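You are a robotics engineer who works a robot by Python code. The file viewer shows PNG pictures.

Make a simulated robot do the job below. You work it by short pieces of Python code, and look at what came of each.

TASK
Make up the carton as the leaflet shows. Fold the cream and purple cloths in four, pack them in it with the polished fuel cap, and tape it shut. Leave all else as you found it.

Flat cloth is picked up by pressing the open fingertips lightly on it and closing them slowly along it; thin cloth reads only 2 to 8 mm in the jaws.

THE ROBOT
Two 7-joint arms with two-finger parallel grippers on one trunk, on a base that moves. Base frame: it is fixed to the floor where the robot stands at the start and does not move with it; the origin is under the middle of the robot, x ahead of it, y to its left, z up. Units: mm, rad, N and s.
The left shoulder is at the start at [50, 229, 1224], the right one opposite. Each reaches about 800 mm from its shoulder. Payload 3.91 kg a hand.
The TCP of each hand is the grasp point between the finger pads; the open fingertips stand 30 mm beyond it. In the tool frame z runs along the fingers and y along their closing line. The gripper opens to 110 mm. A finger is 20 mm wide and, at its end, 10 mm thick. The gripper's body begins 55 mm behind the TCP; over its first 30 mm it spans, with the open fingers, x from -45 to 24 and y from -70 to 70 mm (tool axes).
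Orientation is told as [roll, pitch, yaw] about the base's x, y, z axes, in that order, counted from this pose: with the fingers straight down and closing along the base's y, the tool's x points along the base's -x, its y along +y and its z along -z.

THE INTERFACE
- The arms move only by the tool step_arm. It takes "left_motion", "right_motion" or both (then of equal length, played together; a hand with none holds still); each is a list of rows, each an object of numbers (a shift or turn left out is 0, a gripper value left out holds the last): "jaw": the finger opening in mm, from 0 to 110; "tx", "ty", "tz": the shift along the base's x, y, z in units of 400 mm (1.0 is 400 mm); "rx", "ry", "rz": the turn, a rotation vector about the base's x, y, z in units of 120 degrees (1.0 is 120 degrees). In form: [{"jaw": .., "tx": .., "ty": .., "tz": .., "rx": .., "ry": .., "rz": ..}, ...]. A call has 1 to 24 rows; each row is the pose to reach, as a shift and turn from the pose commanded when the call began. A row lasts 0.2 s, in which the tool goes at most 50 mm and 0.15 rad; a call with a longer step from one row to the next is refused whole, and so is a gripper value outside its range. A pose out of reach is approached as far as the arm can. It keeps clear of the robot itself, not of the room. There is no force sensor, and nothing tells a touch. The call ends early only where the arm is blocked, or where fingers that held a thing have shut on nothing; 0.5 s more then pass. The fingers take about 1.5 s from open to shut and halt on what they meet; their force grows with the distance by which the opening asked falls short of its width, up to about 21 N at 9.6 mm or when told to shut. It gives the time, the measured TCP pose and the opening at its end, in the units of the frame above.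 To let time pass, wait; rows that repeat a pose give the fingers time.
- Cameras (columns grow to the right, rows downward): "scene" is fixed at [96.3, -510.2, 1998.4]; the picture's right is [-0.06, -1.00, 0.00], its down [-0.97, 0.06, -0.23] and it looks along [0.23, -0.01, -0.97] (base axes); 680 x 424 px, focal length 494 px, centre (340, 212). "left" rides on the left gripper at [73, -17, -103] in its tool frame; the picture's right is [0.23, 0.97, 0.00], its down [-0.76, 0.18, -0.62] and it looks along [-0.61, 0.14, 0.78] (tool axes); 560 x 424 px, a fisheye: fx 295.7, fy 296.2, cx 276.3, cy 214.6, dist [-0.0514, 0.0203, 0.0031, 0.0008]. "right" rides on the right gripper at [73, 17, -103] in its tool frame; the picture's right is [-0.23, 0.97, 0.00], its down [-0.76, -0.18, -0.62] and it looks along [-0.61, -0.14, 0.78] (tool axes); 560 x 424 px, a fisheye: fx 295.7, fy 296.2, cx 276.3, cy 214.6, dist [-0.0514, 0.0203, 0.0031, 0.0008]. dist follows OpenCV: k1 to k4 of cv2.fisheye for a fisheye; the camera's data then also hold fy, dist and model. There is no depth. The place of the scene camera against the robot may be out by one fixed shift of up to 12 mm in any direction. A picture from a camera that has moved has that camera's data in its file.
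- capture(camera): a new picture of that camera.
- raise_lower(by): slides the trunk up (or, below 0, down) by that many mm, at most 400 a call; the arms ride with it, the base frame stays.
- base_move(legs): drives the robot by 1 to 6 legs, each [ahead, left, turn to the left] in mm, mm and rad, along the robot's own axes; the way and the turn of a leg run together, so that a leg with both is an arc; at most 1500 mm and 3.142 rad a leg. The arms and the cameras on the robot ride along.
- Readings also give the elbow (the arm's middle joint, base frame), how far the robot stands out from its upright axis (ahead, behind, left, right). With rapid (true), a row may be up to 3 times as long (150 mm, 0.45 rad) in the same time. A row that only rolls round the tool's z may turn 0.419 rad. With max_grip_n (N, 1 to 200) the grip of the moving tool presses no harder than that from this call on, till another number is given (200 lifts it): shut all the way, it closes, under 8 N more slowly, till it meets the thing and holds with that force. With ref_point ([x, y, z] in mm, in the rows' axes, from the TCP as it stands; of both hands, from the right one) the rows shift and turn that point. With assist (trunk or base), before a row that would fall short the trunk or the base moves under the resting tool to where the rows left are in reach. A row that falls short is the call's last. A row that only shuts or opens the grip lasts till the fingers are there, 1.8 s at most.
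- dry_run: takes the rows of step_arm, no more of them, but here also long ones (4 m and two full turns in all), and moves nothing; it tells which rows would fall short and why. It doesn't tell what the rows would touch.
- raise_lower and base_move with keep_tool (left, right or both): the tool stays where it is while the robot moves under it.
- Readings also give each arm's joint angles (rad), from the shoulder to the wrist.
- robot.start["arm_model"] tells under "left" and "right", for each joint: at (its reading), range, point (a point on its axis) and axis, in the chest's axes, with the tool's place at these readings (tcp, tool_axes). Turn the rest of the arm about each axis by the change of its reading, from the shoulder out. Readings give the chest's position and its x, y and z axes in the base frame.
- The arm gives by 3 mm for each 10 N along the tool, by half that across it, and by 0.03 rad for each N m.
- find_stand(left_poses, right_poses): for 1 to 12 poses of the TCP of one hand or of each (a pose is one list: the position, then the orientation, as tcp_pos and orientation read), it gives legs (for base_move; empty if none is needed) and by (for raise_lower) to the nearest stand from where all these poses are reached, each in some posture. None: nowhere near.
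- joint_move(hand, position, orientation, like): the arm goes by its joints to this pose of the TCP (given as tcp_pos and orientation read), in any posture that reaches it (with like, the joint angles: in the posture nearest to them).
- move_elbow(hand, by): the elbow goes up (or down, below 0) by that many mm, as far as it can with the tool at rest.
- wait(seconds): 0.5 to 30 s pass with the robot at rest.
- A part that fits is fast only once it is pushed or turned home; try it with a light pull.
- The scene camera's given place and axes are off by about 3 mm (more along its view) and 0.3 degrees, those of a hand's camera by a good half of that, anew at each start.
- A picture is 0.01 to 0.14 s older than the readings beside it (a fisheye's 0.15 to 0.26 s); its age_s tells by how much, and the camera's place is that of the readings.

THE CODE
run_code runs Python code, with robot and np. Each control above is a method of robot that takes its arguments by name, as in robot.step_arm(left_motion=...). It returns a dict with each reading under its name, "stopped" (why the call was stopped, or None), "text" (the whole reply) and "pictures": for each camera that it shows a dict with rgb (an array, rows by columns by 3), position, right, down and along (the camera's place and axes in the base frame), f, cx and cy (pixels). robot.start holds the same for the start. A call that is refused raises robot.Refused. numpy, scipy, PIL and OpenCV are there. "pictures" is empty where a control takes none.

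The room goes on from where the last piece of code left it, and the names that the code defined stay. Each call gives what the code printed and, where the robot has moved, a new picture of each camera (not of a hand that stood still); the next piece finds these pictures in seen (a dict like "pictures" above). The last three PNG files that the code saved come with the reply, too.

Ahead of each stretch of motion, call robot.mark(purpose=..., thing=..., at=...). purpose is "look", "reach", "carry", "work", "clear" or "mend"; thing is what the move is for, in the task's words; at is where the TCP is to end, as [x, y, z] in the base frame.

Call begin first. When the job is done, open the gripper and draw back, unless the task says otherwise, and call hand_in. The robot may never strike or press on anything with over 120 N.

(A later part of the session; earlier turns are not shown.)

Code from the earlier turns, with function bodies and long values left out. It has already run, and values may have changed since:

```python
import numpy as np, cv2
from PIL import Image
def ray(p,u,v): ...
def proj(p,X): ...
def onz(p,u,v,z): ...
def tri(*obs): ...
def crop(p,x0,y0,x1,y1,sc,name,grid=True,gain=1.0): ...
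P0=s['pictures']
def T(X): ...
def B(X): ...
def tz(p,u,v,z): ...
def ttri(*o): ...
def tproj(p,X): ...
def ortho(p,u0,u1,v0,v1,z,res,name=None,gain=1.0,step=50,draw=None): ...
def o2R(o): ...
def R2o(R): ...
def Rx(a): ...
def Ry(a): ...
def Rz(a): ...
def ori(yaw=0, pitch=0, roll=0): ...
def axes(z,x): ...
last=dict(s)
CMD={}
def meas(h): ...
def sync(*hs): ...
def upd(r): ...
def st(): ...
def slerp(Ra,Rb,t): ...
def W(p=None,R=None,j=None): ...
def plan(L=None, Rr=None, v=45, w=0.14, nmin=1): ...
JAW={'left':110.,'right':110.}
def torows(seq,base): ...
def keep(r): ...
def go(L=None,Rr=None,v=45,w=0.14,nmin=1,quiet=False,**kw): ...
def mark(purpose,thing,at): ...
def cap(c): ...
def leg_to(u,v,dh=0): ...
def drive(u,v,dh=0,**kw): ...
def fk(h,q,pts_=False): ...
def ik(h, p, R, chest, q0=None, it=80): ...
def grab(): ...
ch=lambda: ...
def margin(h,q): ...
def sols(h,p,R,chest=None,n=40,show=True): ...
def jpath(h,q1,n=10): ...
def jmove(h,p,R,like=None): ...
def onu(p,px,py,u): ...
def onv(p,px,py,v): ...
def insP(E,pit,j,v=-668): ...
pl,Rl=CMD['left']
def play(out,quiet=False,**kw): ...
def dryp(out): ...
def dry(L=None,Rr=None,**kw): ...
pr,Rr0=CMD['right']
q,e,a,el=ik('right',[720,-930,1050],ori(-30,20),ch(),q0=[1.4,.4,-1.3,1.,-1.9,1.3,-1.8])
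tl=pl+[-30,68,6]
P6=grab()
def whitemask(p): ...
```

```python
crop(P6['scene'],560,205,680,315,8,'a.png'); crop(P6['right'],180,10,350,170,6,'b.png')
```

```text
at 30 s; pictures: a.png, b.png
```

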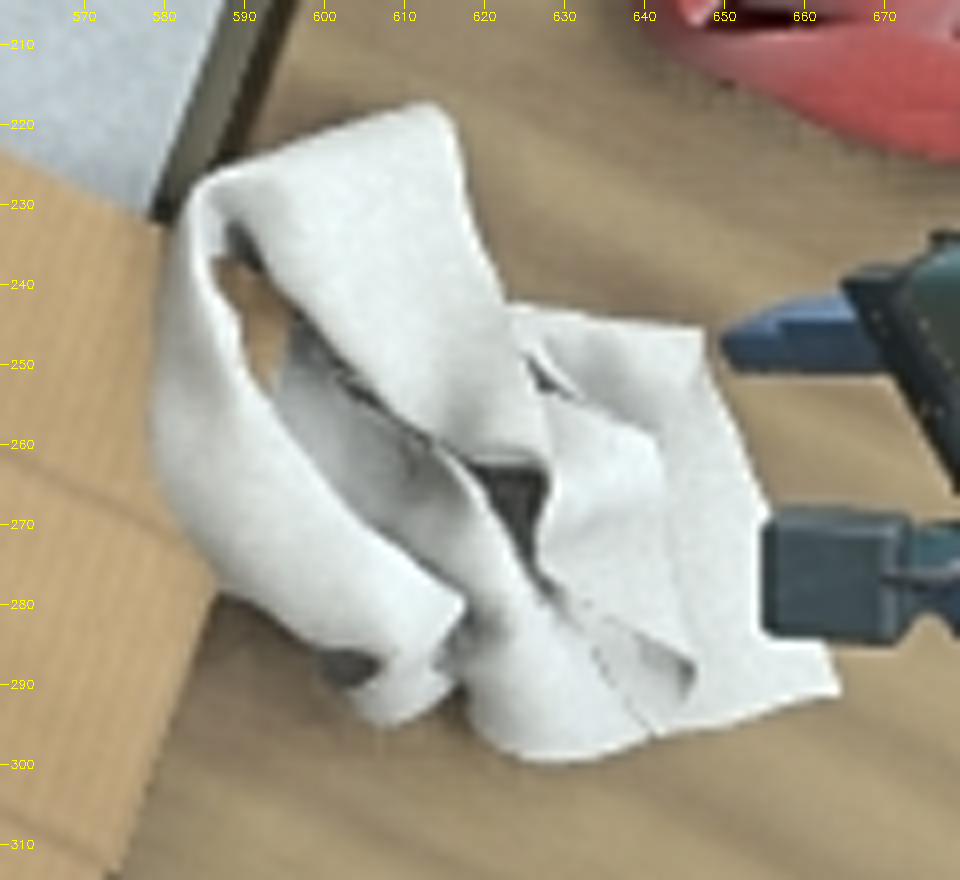

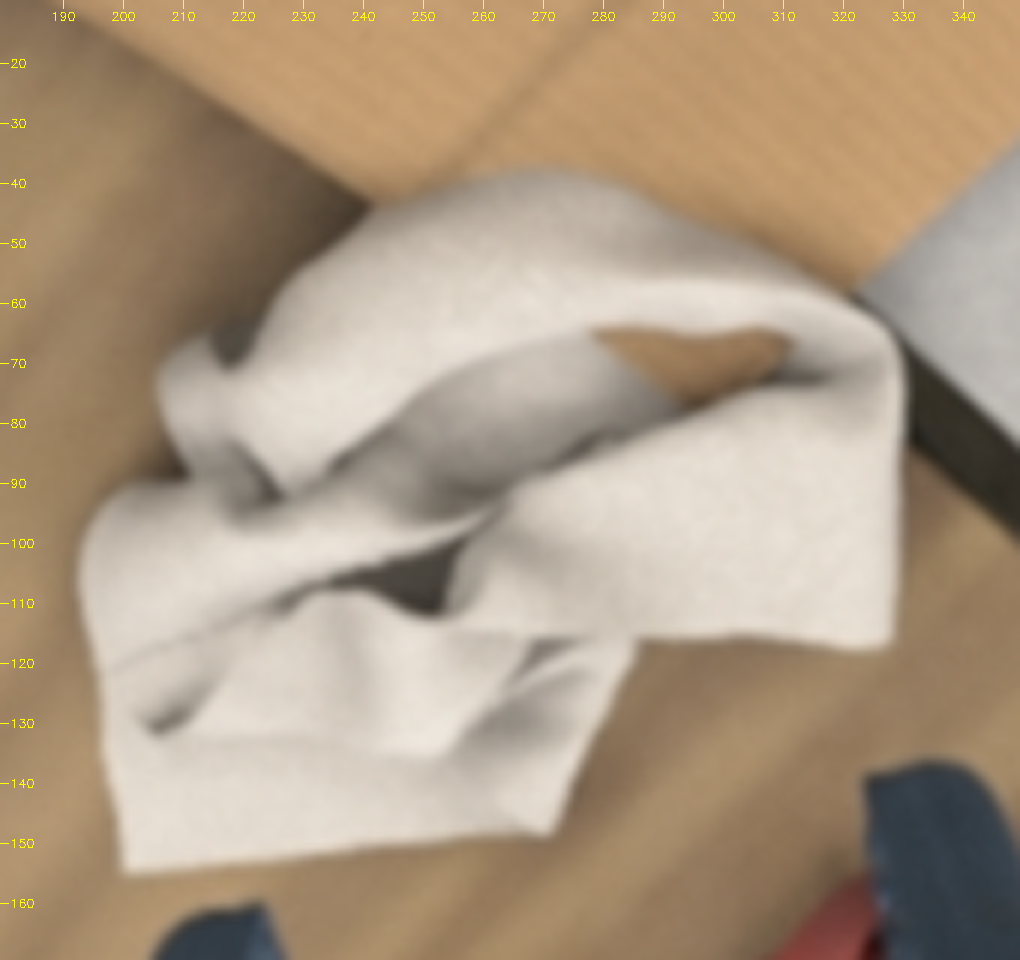

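```python
S6,R6=P6['scene'],P6['right']
for n,a,b in [('corner flat',(664.5,291),(200,155)),('corner2',(647,246),(272,149)),('crease meets cloth',(583.5,273),(254,39)),('edge meets cloth',(587,279),(242,43)),('hole tip',(593.5,254),(278,64.5)),('hole top',(586,237),(311.5,66.5)),('far',(614,218),(328,117)),('far edge',(580,232.5),(321,58))]:
    print(n,ttri((S6,*a),(R6,*b)))
for z in (815,830): print(tz(R6,290,55,z),tz(S6,584,250,z))
print(ik('right',[748,-864,846],ori(0,22),ch()))
```

```text
corner flat (array([ 673.865, -976.515,  976.82 ]), array([1.3, 1.3]))
corner2 (array([  851.692, -1041.746,   721.5  ]), array([1.9, 1.9]))
crease meets cloth (array([ 679.512, -873.506,  829.542]), array([4.1, 4.1]))
edge meets cloth (array([ 670.231, -886.453,  828.003]), array([4., 4.]))
hole tip (array([ 734.498, -886.223,  814.238]), array([7.1, 7.1]))
hole top (array([ 777.568, -862.367,  795.22 ]), array([3.3, 3.3]))
far (array([ 857.408, -912.184,  789.852]), array([1.5, 1.5]))
far edge (array([ 778.606, -842.86 ,  801.348]), array([4.4, 4.4]))
[ 731.46  -866.517  815.   ] [ 741.187 -861.141  815.   ]
[ 727.097 -865.572  830.   ] [ 735.949 -855.328  830.   ]
(array([ 1.059,  0.361, -1.262,  0.965, -2.26 ,  1.075, -2.492]), 0.290888721230905, 0.029405354676533896, array([  419.619, -1007.586,  1084.306]))
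at 30 s; pictures: none, as the robot has not moved
```

```python
Rw=ori(0,22); tip=np.array([750,-863,817.]); pw=tip-30*Rw[:,2]
mark('mend','white cloth',pw)
go(Rr=[W(pw+[-8,0,60],Rw,42),W(pw+[0,0,15]),W(pw)],v=[45,25,10])
```

```text
left p [ 521.8 -599.9  845.5] err [ 0.1  0.1 -0.7] rerr [ 0.6  0.2 -0. ] z [ 0.99  0.   -0.14] x [0.   1.   0.01] w 2.8 q [ 0.64  0.5  -1.78  1.77 -0.87 -1.51  0.35] elb [ 322. -326.  995.]
right p [ 737.9 -861.   848.8] err [-0.9  2.   4. ] rerr [0.2 0.4 0.8] z [ 0.37  0.01 -0.93] x [-0.93 -0.01 -0.37] w 43.4 q [ 1.1   0.4  -1.36  1.03 -2.2   1.06 -2.44] elb [  421. -1019.  1094.]
base [ 109. -685.] 0.005 chest [ 107. -687. 1223.] out [650.0, 300.0, 420.0, 400.0] t 32.0 stopped None
at 32 s; pictures: scene, right
```

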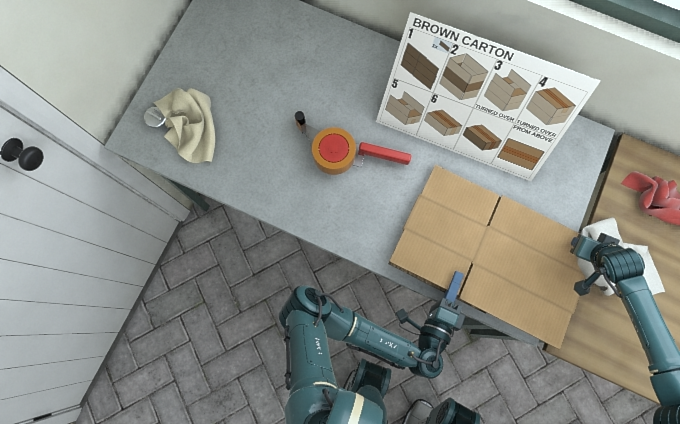

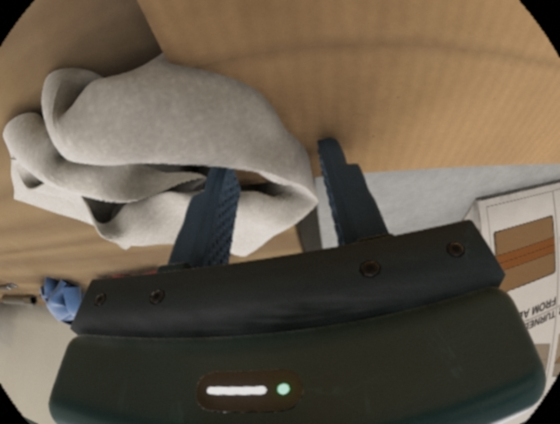

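```python
p1=pw+[0,0,6]; p2=p1+[28,-64,-6]
mark('mend','white cloth',p2)
go(Rr=[W(p1),W(None,None,0)],quiet=True); print(last['right_width'])
go(Rr=[W(p1+[6,-15,8]),W(p1+[24,-55,4]),W(p2),W(None,None,36)],v=20,quiet=True)
mark('clear','white cloth',[640,-900,1130])
go(Rr=[W(p2+[-5,0,60]),W([640,-900,1130],ori(-70,0,15),40)],v=[25,45])
print(whitemask(P0['scene']),whitemask(cap('scene')))
```

```text
2.5
left p [ 521.9 -599.6  845.9] err [ 0.1  0.4 -0.3] rerr [ 0.1  0.1 -0.1] z [ 0.99 -0.   -0.14] x [0. 1. 0.] w 2.8 q [ 0.64  0.5  -1.78  1.77 -0.88 -1.51  0.36] elb [ 321. -325.  995.]
right p [ 638.8 -898.7 1128.6] err [-1.2  1.3 -1.4] rerr [ 0.5 -0.2  0.6] z [ 0.    0.27 -0.96] x [-0.35  0.9   0.25] w 39.5 q [ 1.42  0.7  -1.04  1.42 -1.54  1.8  -1.21] elb [  406. -1101.  1197.]
base [ 109. -685.] 0.005 chest [ 108. -687. 1223.] out [590.0, 300.0, 420.0, 490.0] t 38.2 stopped None
(np.float64(771.2916704763646), np.float64(-988.9168876291487), np.int64(10937)) (np.float64(754.0102910908556), np.float64(-970.3655983534254), np.int64(17005))
at 38 s; pictures: scene, right
```

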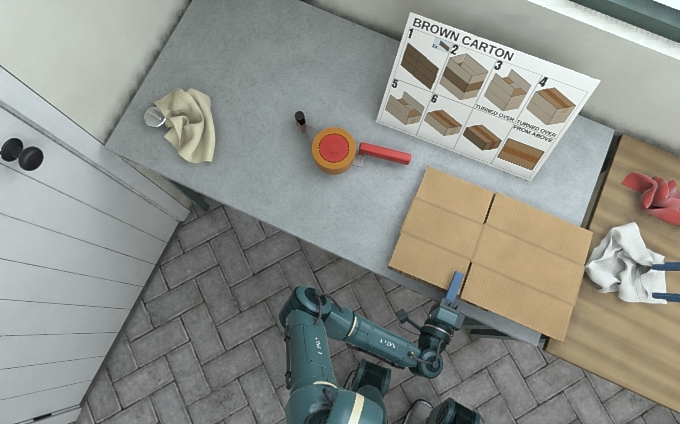

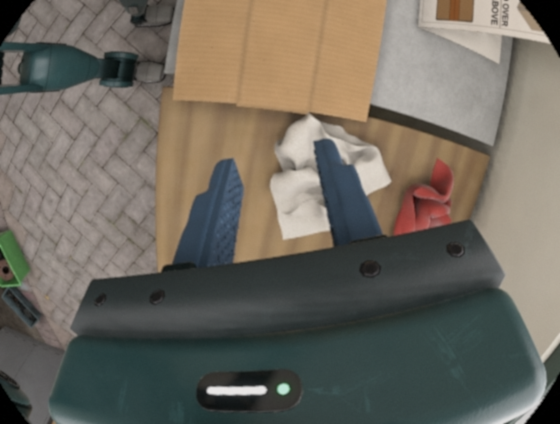

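```python
P7=grab()
ortho(P7['scene'],430,1000,-1150,-350,815,0.6,'a.png');
S7=P7['scene']
for n,q,z in [('nearL',(388,265),838),('nearR',(566,341),838),('farL',(427,165.5),805),('farR',(592,231),808),('slotnear',(461,295),848),('slotfar',(494.5,192),812)]: print(n,tz(S7,*q,z).round())
```

```text
nearL [ 505. -445.  838.]
nearR [ 517. -882.  838.]
farL [ 783. -434.  805.]
farR [ 797. -867.  808.]
slotnear [ 510. -625.  848.]
slotfar [ 787. -613.  812.]
at 38 s; pictures: a.png
```

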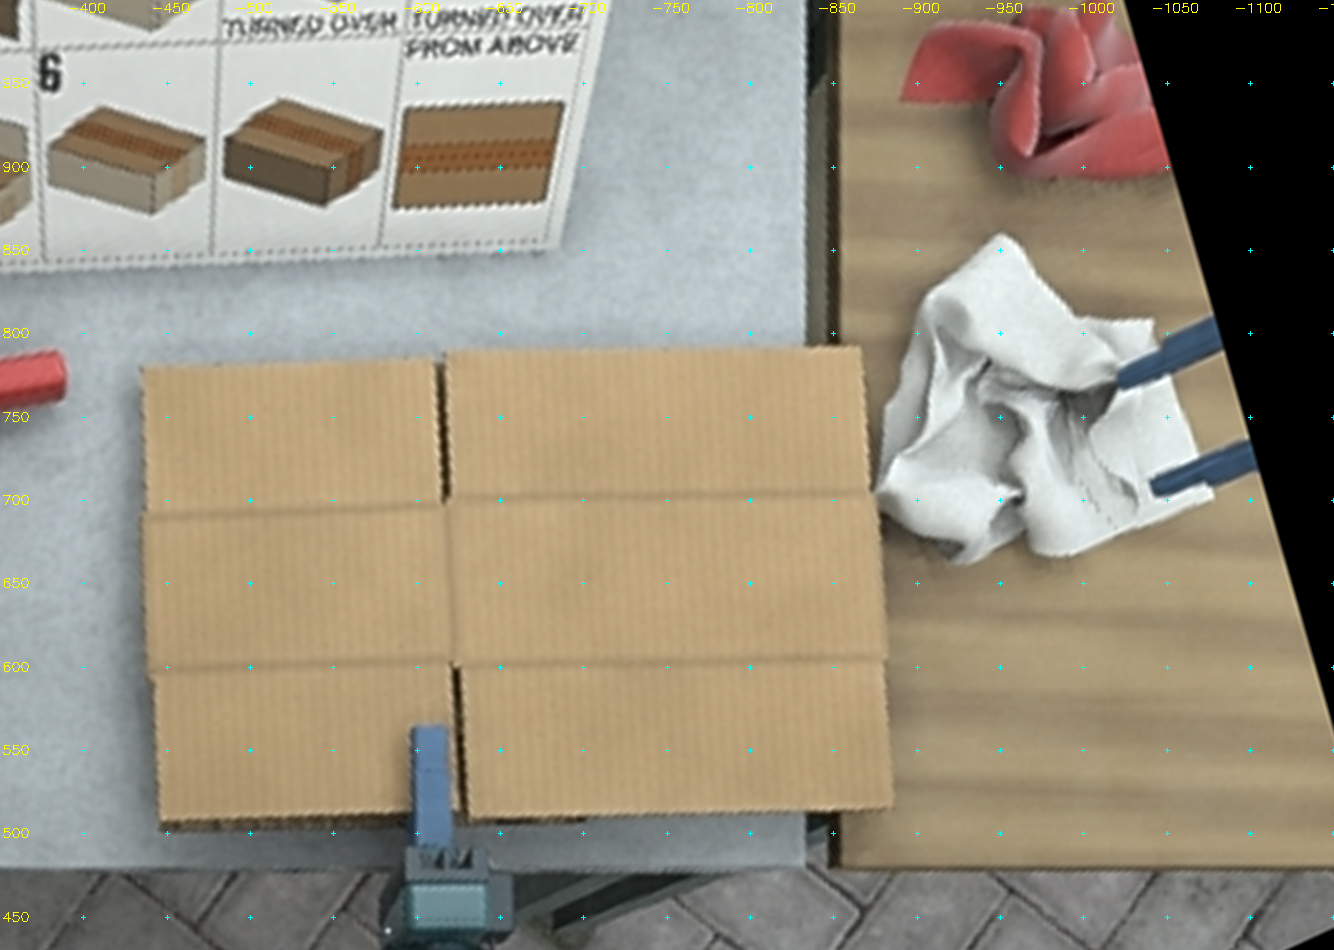

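```python
pl,Rl=CMD['left']; wps=[]
for t in np.linspace(0,1,11)[1:]:
    al=np.radians(8+82*t); z=795+266*np.sin(al)+14*np.cos(al)+10*min(1,3*t)
    wps.append(W([522+(558-522)*t,-600-50*max(0,(t-.4)/.6),z],ori(-90,90-np.degrees(al))))
wps.append(W([558,-650,1063]))
dry(L=wps)
mark('carry','carton',[558,-650,1063])
go(L=wps,v=[30]*10+[5])
```

```text
every row is in reach
left p [ 558.1 -649.8 1064.1] err [0.1 0.2 1.1] rerr [-1.  -0.3 -0.1] z [ 0.   -0.02 -1.  ] x [ 0.    1.   -0.02] w 2.8 q [ 1.47  0.35 -1.35  1.65  1.49 -1.74 -0.29] elb [ 454. -370. 1198.]
right p [ 638.8 -898.6 1128.2] err [-1.2  1.4 -1.8] rerr [ 0.5 -0.2  0.8] z [-0.    0.27 -0.96] x [-0.36  0.9   0.25] w 39.5 q [ 1.42  0.7  -1.04  1.42 -1.54  1.8  -1.22] elb [  406. -1101.  1197.]
base [ 109. -685.] 0.005 chest [ 108. -687. 1224.] out [590.0, 300.0, 380.0, 490.0] t 42.9 stopped None
at 43 s; pictures: scene, left
```

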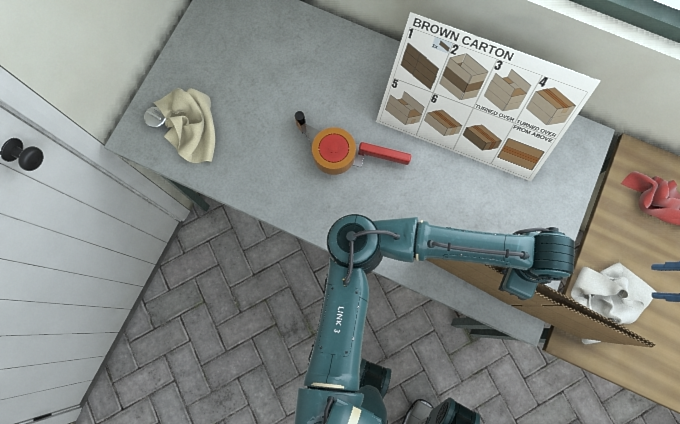

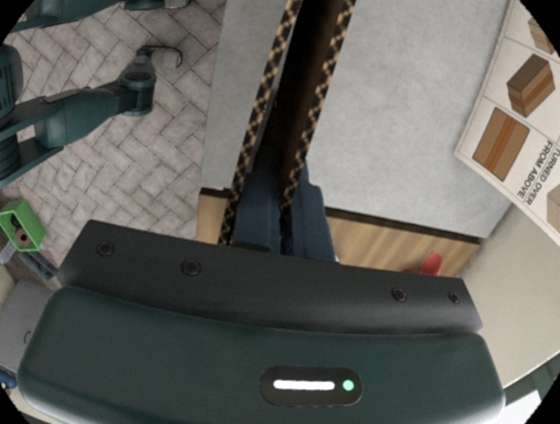

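```python
P8=grab(); R8=cap('right')
crop(P8['scene'],480,220,680,380,6,'a.png',gain=1.2); crop(R8,0,0,560,424,2.2,'b.png',gain=1.1)
ortho(P8['scene'],430,1000,-1150,-550,805,0.6,'c.png');
```

```text
at 43 s; pictures: a.png, b.png, c.png
```

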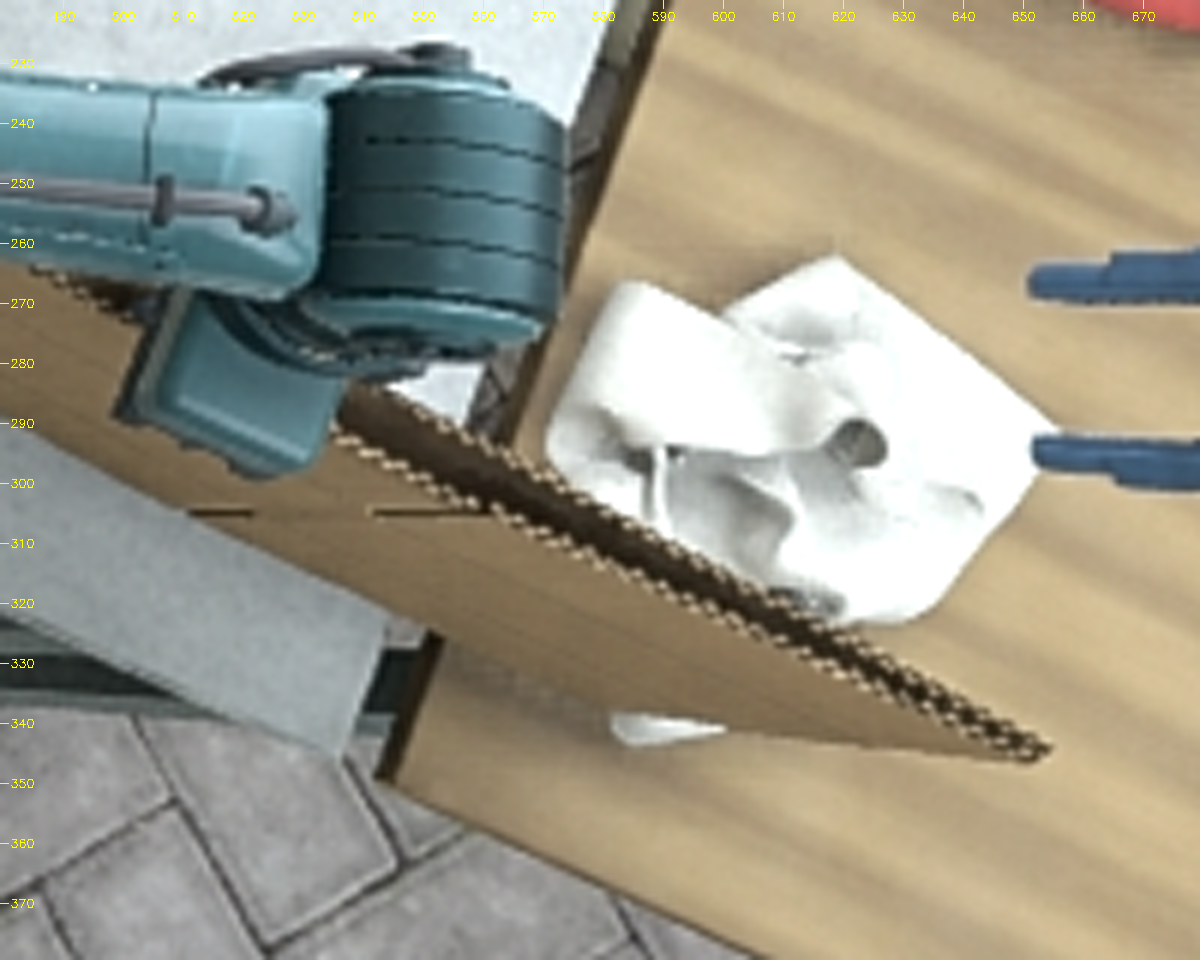

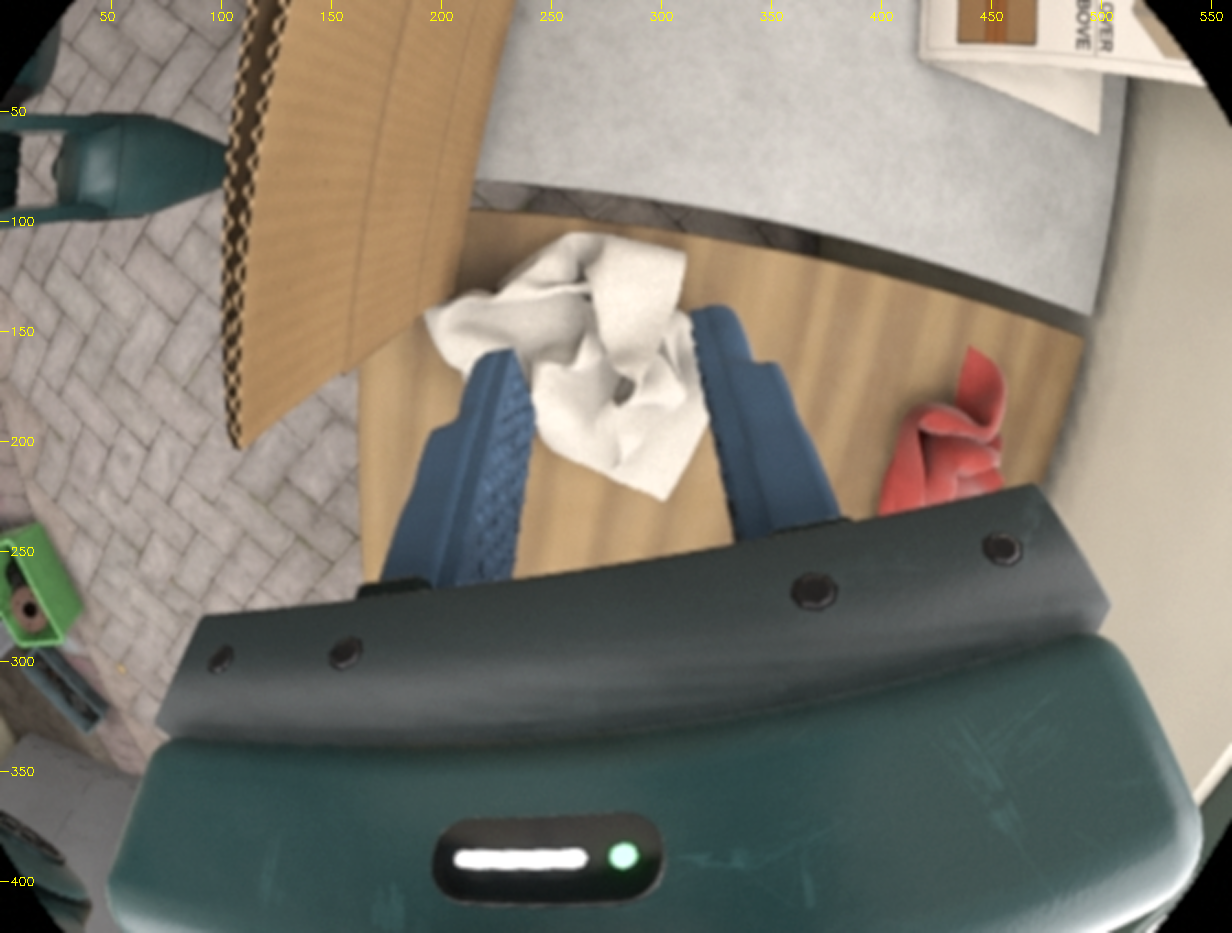

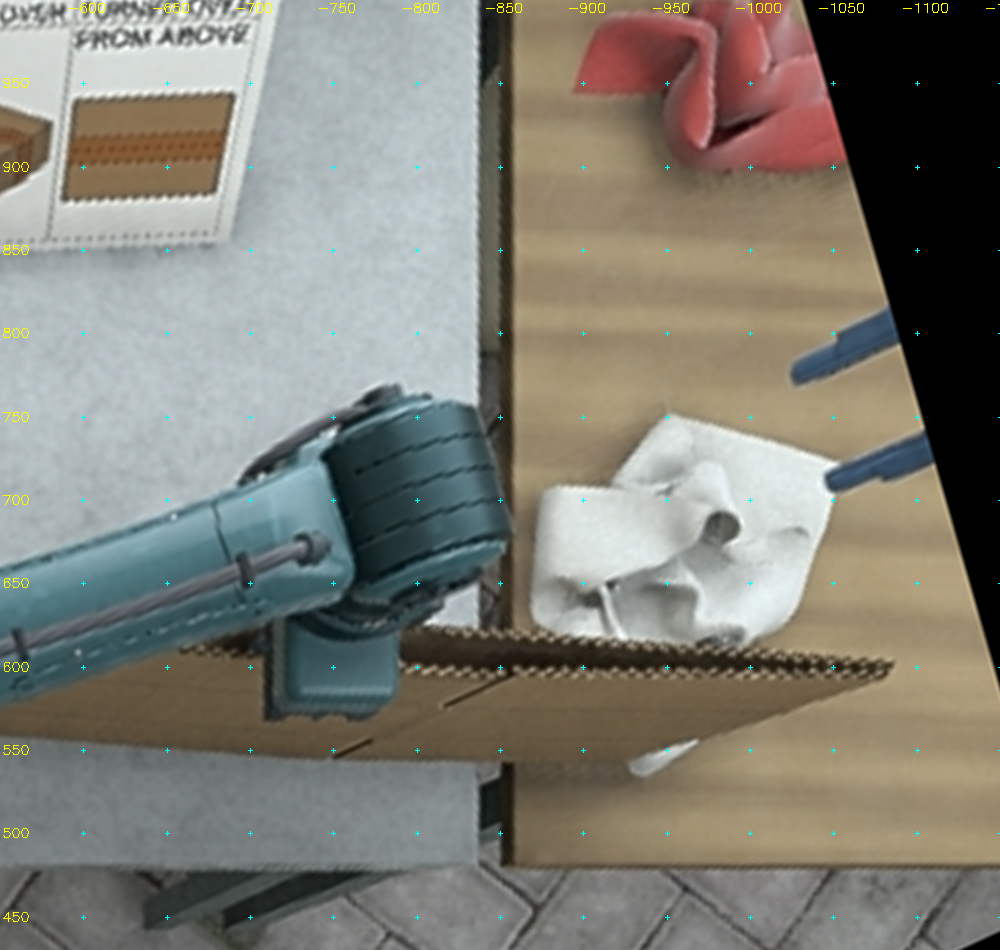

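```python
Ra=ori(-70,4); pa=np.array([668,-950,800.])-30*Ra[:,2]
Rb_=Ry(-24)@ori(-105,4); pb=np.array([800,-1000,803.])-30*Rb_[:,2]
seq=[W(pa+[0,0,120],Ra,60),W(pa+[0,0,20]),W(pa),W(None,None,0),W(pa+[30,-10,22]),W(pb+[0,0,15],Rb_),W(pb),W(None,None,30),W(pb+[-20,0,70])]
dry(Rr=seq)
mark('mend','white cloth',pa)
go(Rr=seq[:3],v=[45,35,12])
```

```text
every row is in reach
left p [ 556.8 -649.3 1063.9] err [-1.2  0.7  0.9] rerr [-0.8 -0.4 -0. ] z [ 0.01 -0.01 -1.  ] x [ 0.    1.   -0.01] w 2.8 q [ 1.47  0.35 -1.35  1.65  1.49 -1.74 -0.29] elb [ 454. -370. 1198.]
right p [ 665.1 -948.3  837.7] err [-0.8  1.7  7.8] rerr [0.2 0.8 0.7] z [ 0.06  0.   -1.  ] x [-0.35  0.94 -0.02] w 59.6 q [ 1.05  0.61 -1.31  1.13 -1.96  1.31 -1.42] elb [  393. -1076.  1097.]
base [ 109. -685.] 0.005 chest [ 106. -686. 1224.] out [610.0, 300.0, 380.0, 460.0] t 45.4 stopped None
at 45 s; pictures: scene, right
```

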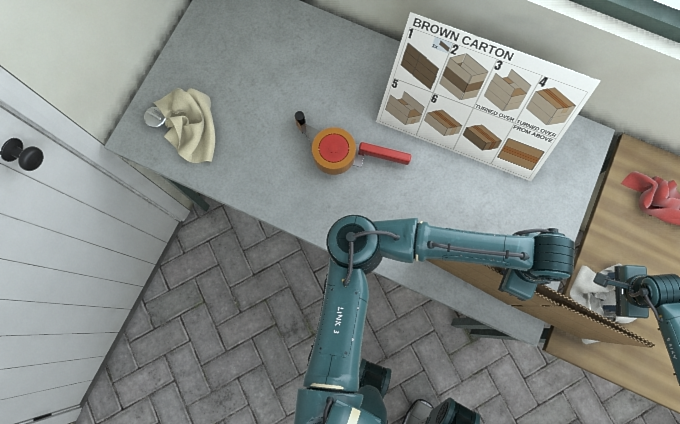

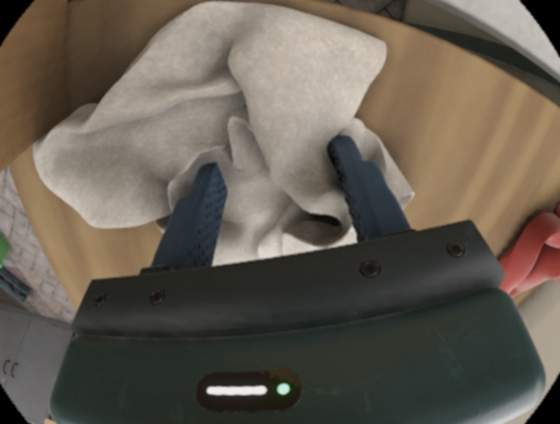

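```python
go(Rr=[W(pa+[0,0,7]),W(None,None,0)],quiet=True); print(last['right_width'])
pl,Rl=CMD['left']; pb2=pb+[0,0,6]
mark('mend','white cloth',pb2)
go(L=[W(pl+[0,0,8]),W(),W(pl)],Rr=[W(pa+[8,-4,22]),W(pb2+[0,0,16],Rb_),W(pb2)],v=[10,22,10],quiet=True)
go(Rr=[W(None,None,34)],quiet=True)
mark('clear','white cloth',[600,-850,1150])
go(Rr=[W(pb2+[-25,0,70]),W([700,-930,1100],ori(-90,8,10)),W([590,-850,1150],ori(-90,0,18),36)],v=[25,45,45])
sc=cap('scene'); print(whitemask(P0['scene']),whitemask(sc))
ortho(P0['scene'],450,1000,-1150,-650,805,0.7,'a.png'); ortho(sc,450,1000,-1150,-650,805,0.7,'b.png')
Image.fromarray(np.hstack([np.array(Image.open('a.png')),np.array(Image.open('b.png'))])).save('b.png')
```

```text
6.4
left p [ 558.4 -650.  1063.4] err [ 0.4 -0.   0.4] rerr [-0.7  0.2 -0.1] z [-0.   -0.01 -1.  ] x [ 0.    1.   -0.01] w 2.8 q [ 1.47  0.34 -1.35  1.64  1.49 -1.75 -0.3 ] elb [ 454. -372. 1198.]
right p [ 587.8 -848.5 1148.3] err [-2.2  1.5 -1.7] rerr [ 0.3 -0.5  0.6] z [ 0.01  0.31 -0.95] x [-0.01  0.95  0.31] w 36.7 q [ 1.4   0.71 -0.99  1.66 -1.47  1.78 -0.62] elb [  403. -1104.  1193.]
base [ 109. -685.] 0.005 chest [ 108. -687. 1223.] out [540.0, 300.0, 370.0, 490.0] t 56.9 stopped None
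(np.float64(771.2916704763646), np.float64(-988.9168876291487), np.int64(10937)) (np.float64(768.0304266728841), np.float64(-958.8510725110748), np.int64(17156))
at 57 s; pictures: scene, right, a.png, b.png
```

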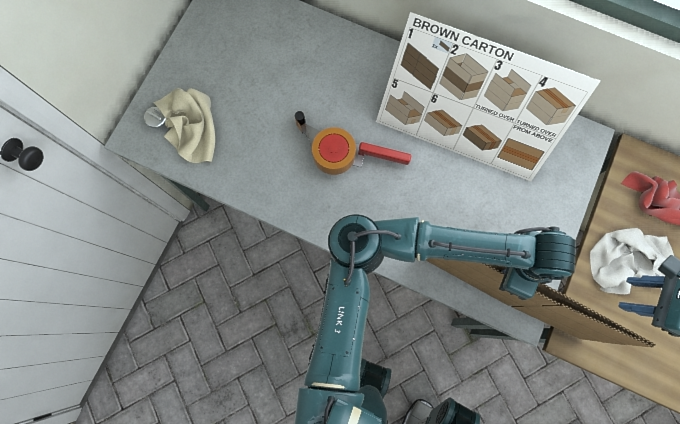

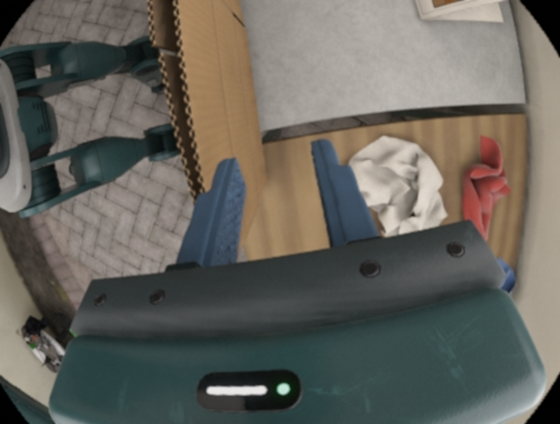

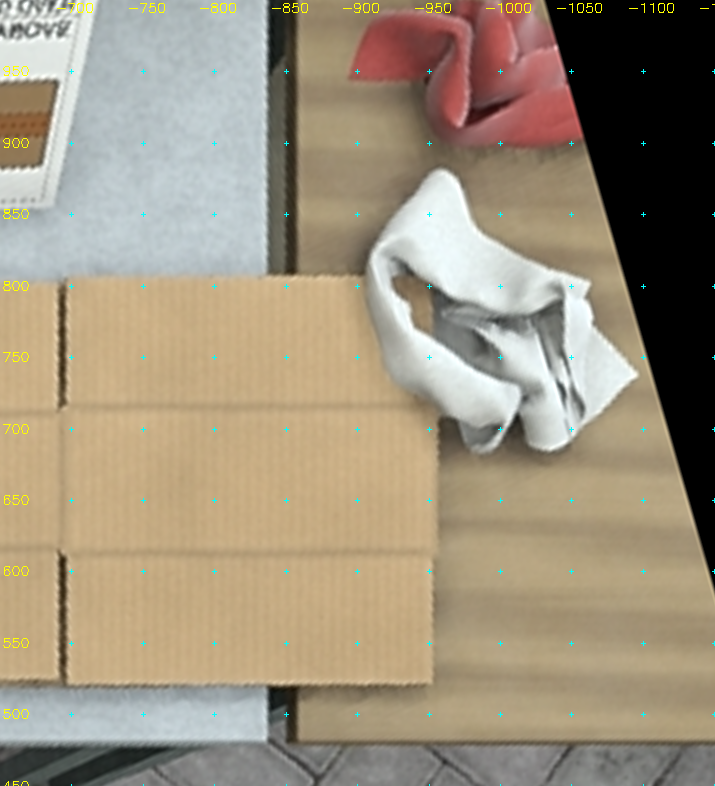

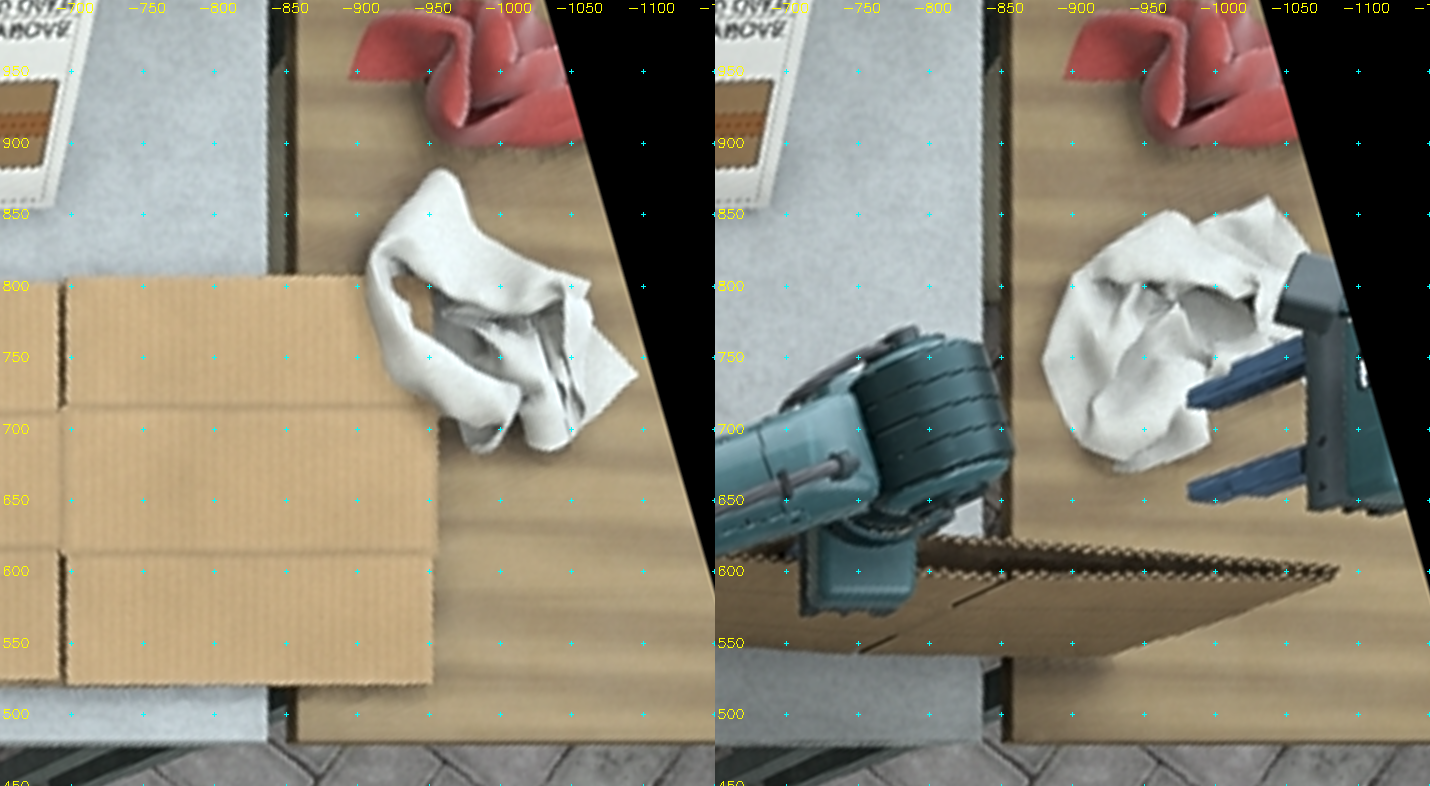

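```python
P9=grab(); crop(P9['right'],120,0,280,220,5.5,'a.png',gain=1.2); crop(P9['scene'],520,270,670,360,9,'b.png',gain=1.3)
```

```text
at 57 s; pictures: a.png, b.png
```

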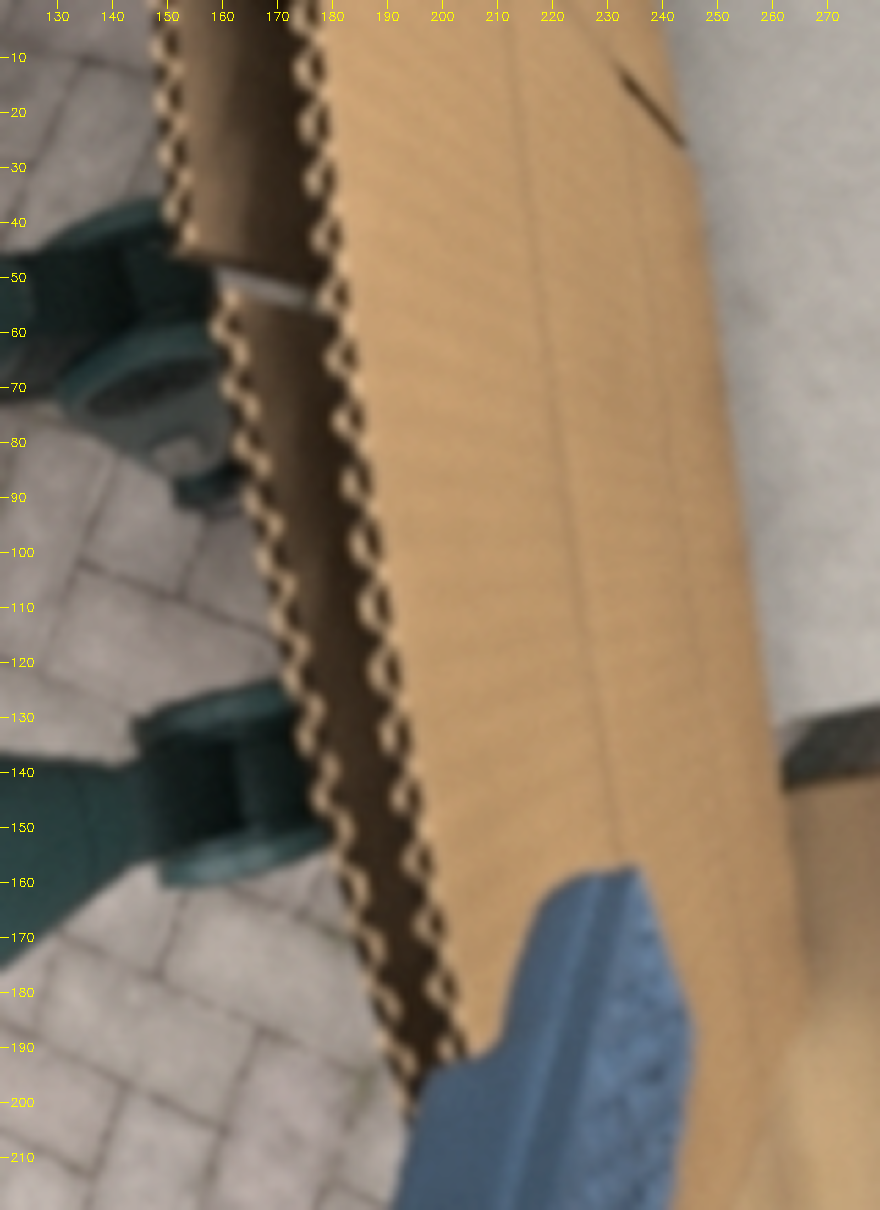

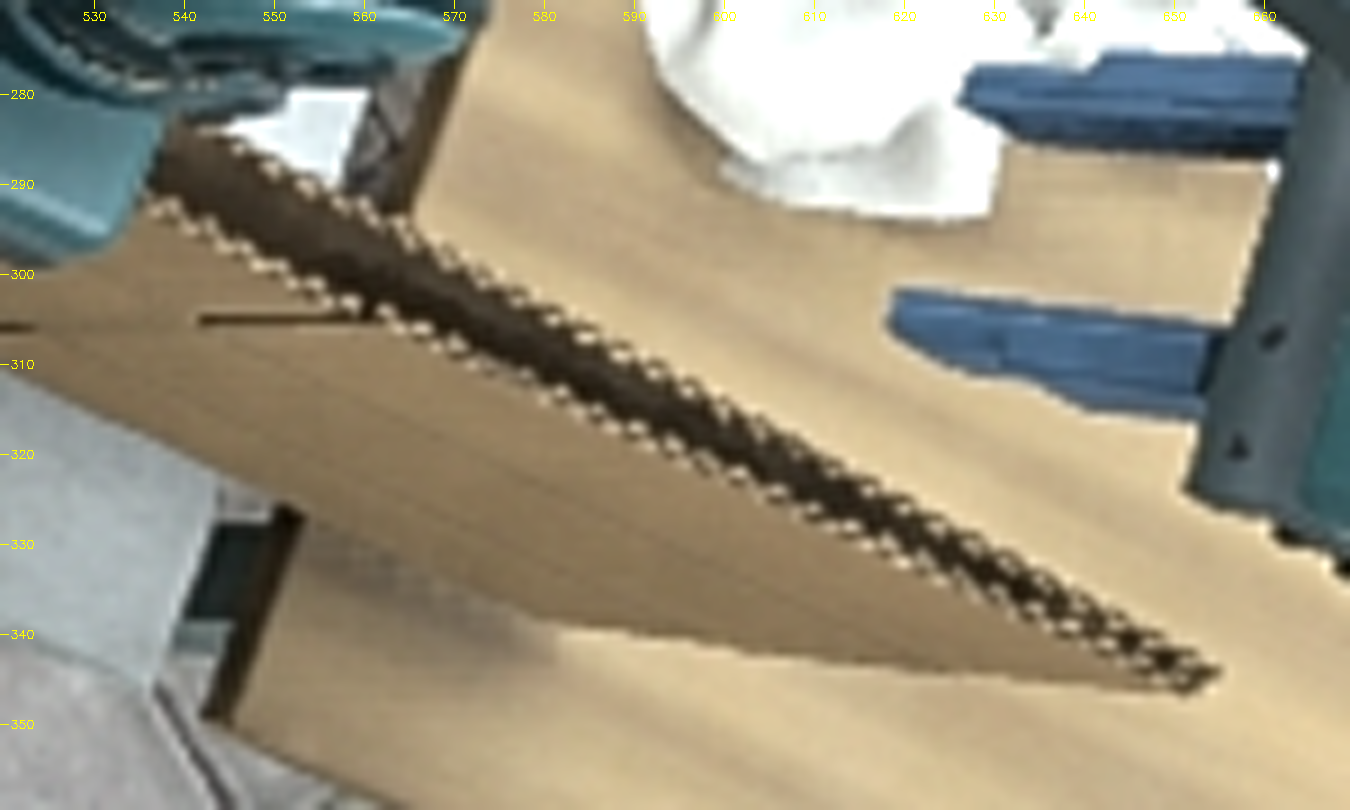

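```python
R9,S9=P9['right'],P9['scene']
print(ttri((R9,161,52),(S9,562,304.5)), T(R9['position']))
for z in(1076,1080):
  print(z,[tz(R9,x,y,z).round(1) for x,y in[(162,80),(167,80),(182,80),(187,80)]])
  print(z,[tz(R9,x,y,z).round(1) for x,y in[(171,120),(176,120),(188,120),(193,120)]])
  print(z,'scene',[tz(S9,x,y,z).round(1) for x,y in[(562,304.5),(571,308.5),(574,301),(652,346)]])
print('bottom',tz(S9,510,305.5,795),tz(S9,581,338.5,795),tz(R9,244,26,795),tz(R9,262,140,795))
```

```text
(array([ 530.927, -751.352, 1092.215]), array([2.7, 2.7])) [ 603.029 -812.25  1268.7  ]
1076 [array([ 518.6, -768.6, 1076. ]), array([ 522.4, -769.9, 1076. ]), array([ 533.3, -773.6, 1076. ]), array([ 536.8, -774.8, 1076. ])]
1076 [array([ 518.8, -798.8, 1076. ]), array([ 522.5, -799.9, 1076. ]), array([ 531.2, -802.4, 1076. ]), array([ 534.8, -803.4, 1076. ])]
1076 scene [array([ 536.6, -755.7, 1076. ]), array([ 536.7, -773. , 1076. ]), array([ 551.9, -773.6, 1076. ]), array([ 535.1, -927.2, 1076. ])]
1080 [array([ 520.4, -769.5, 1080. ]), array([ 524.1, -770.8, 1080. ]), array([ 534.8, -774.4, 1080. ]), array([ 538.2, -775.6, 1080. ])]
1080 [array([ 520.5, -799.1, 1080. ]), array([ 524.2, -800.2, 1080. ]), array([ 532.7, -802.6, 1080. ]), array([ 536.2, -803.6, 1080. ])]
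1080 scene [array([ 535.6, -754.1, 1080. ]), array([ 535.8, -771.4, 1080. ]), array([ 550.9, -772. , 1080. ]), array([ 534.2, -924.9, 1080. ])]
bottom [ 545.305 -750.959  795.   ] [ 543.984 -929.936  795.   ] [ 552.69  -654.661  795.   ] [ 540.898 -850.806  795.   ]
at 57 s; pictures: none, as the robot has not moved
```

```python
Rg=ori(-90,0,18); pg=np.array([516,-776,1106.])-30*Rg[:,2]
mark('reach','carton',pg)
go(Rr=[W(pg,Rg,34)],v=25)
R10=cap('right'); crop(R10,220,20,400,260,5,'a.png',gain=1.2)
p,R=meas('right')
for sx in(10,-10):
  for sy in (-17,17,27): print(sx,sy,tproj(R10,p+R@[sx,sy,30]).round(1),(p+R@[sx,sy,30]).round(1))
```

```text
left p [ 558.4 -650.  1063.4] err [ 0.4 -0.   0.4] rerr [-0.7  0.2 -0.1] z [-0.   -0.01 -1.  ] x [ 0.    1.   -0.01] w 2.8 q [ 1.47  0.34 -1.35  1.64  1.49 -1.75 -0.3 ] elb [ 454. -372. 1198.]
right p [ 514.4 -783.7 1132.9] err [-1.6  1.5 -1.6] rerr [ 0.4 -0.5  0.5] z [ 0.01  0.32 -0.95] x [-0.01  0.95  0.32] w 33.6 q [ 1.36  0.67 -1.01  1.96 -1.47  1.72 -0.3 ] elb [  410. -1094.  1181.]
base [ 109. -685.] 0.005 chest [ 108. -687. 1223.] out [500.0, 300.0, 370.0, 480.0] t 58.3 stopped None
10 -17 [239.8 155.8] [ 497.5 -764.9 1107.4]
10 17 [306.1 141.9] [ 531.5 -764.6 1107.8]
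10 27 [325.9 138.2] [ 541.5 -764.6 1107.8]
-10 -17 [250.5 187.8] [ 497.7 -783.9 1101.1]
-10 17 [312.8 175.6] [ 531.7 -783.6 1101.4]
-10 27 [331.4 172.2] [ 541.7 -783.5 1101.5]
at 58 s; pictures: scene, right, a.png
```

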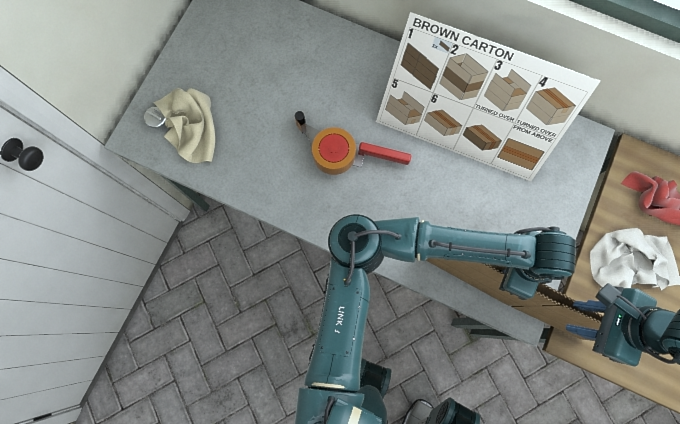

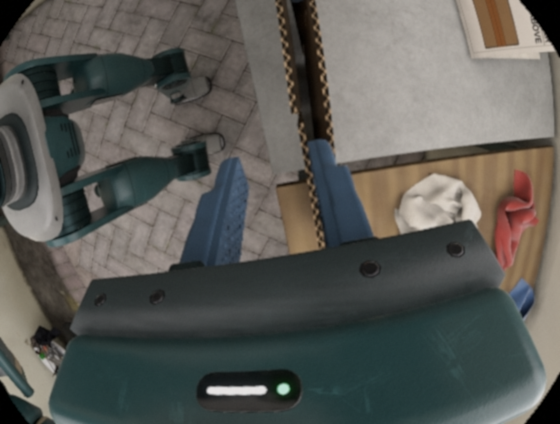

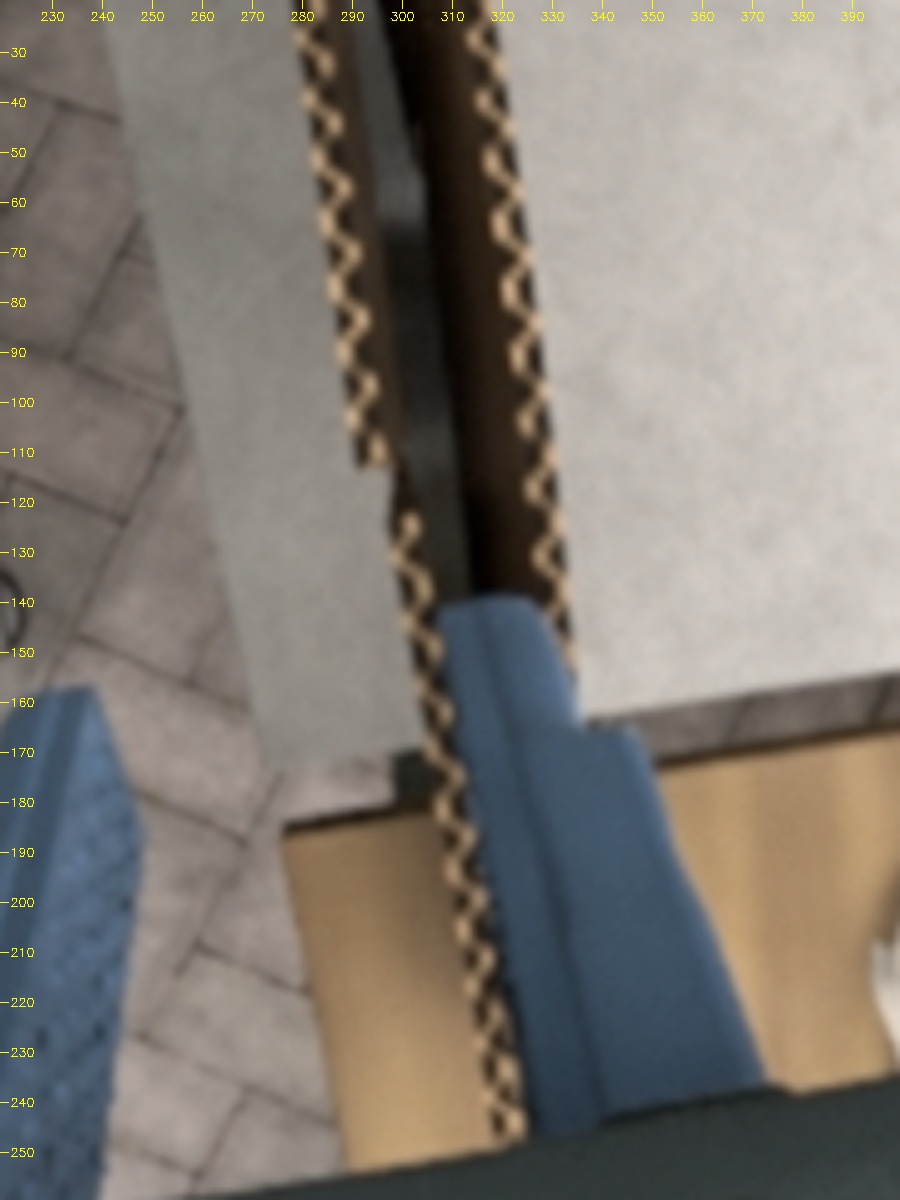

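```python
print(ttri((R9,161,52),(R10,301,122)),[tz(R10,x,y,1080).round(1) for x,y in [(301,140),(307,140),(328,138),(334,138)]])
pg1=pg+[1,0,0]; pg2=pg1+[0,0,-70]
mark('reach','carton',pg2)
go(Rr=[W(pg1+[0,0,-15]),W(pg1+[0,0,-38]),W(pg2)],v=[15,6,12])
R11=cap('right'); crop(R11,200,20,420,260,4,'a.png',gain=1.2)
```

```text
(array([ 531.034, -754.861, 1097.326]), array([0.1, 0.1])) [array([ 529.2, -766.2, 1080. ]), array([ 532.6, -766.8, 1080. ]), array([ 545. , -767.8, 1080. ]), array([ 548.6, -768.4, 1080. ])]
left p [ 557.  -647.3 1060.5] err [-1.   2.7 -2.5] rerr [-0.7 -0.1  0.2] z [ 0.   -0.01 -1.  ] x [-0.    1.   -0.01] w 2.8 q [ 1.46  0.35 -1.36  1.64  1.49 -1.74 -0.29] elb [ 455. -370. 1196.]
right p [ 515.8 -781.4 1084.5] err [-1.2  3.8 20. ] rerr [ 1.  -3.7  0.9] z [ 0.06  0.33 -0.94] x [-0.04  0.95  0.32] w 33.9 q [ 1.25  0.71 -1.06  2.02 -1.61  1.6  -0.35] elb [  396. -1104.  1156.]
base [ 109. -685.] 0.005 chest [ 106. -685. 1224.] out [500.0, 300.0, 380.0, 480.0] t 60.6 stopped None
at 61 s; pictures: scene, right, left, a.png
```

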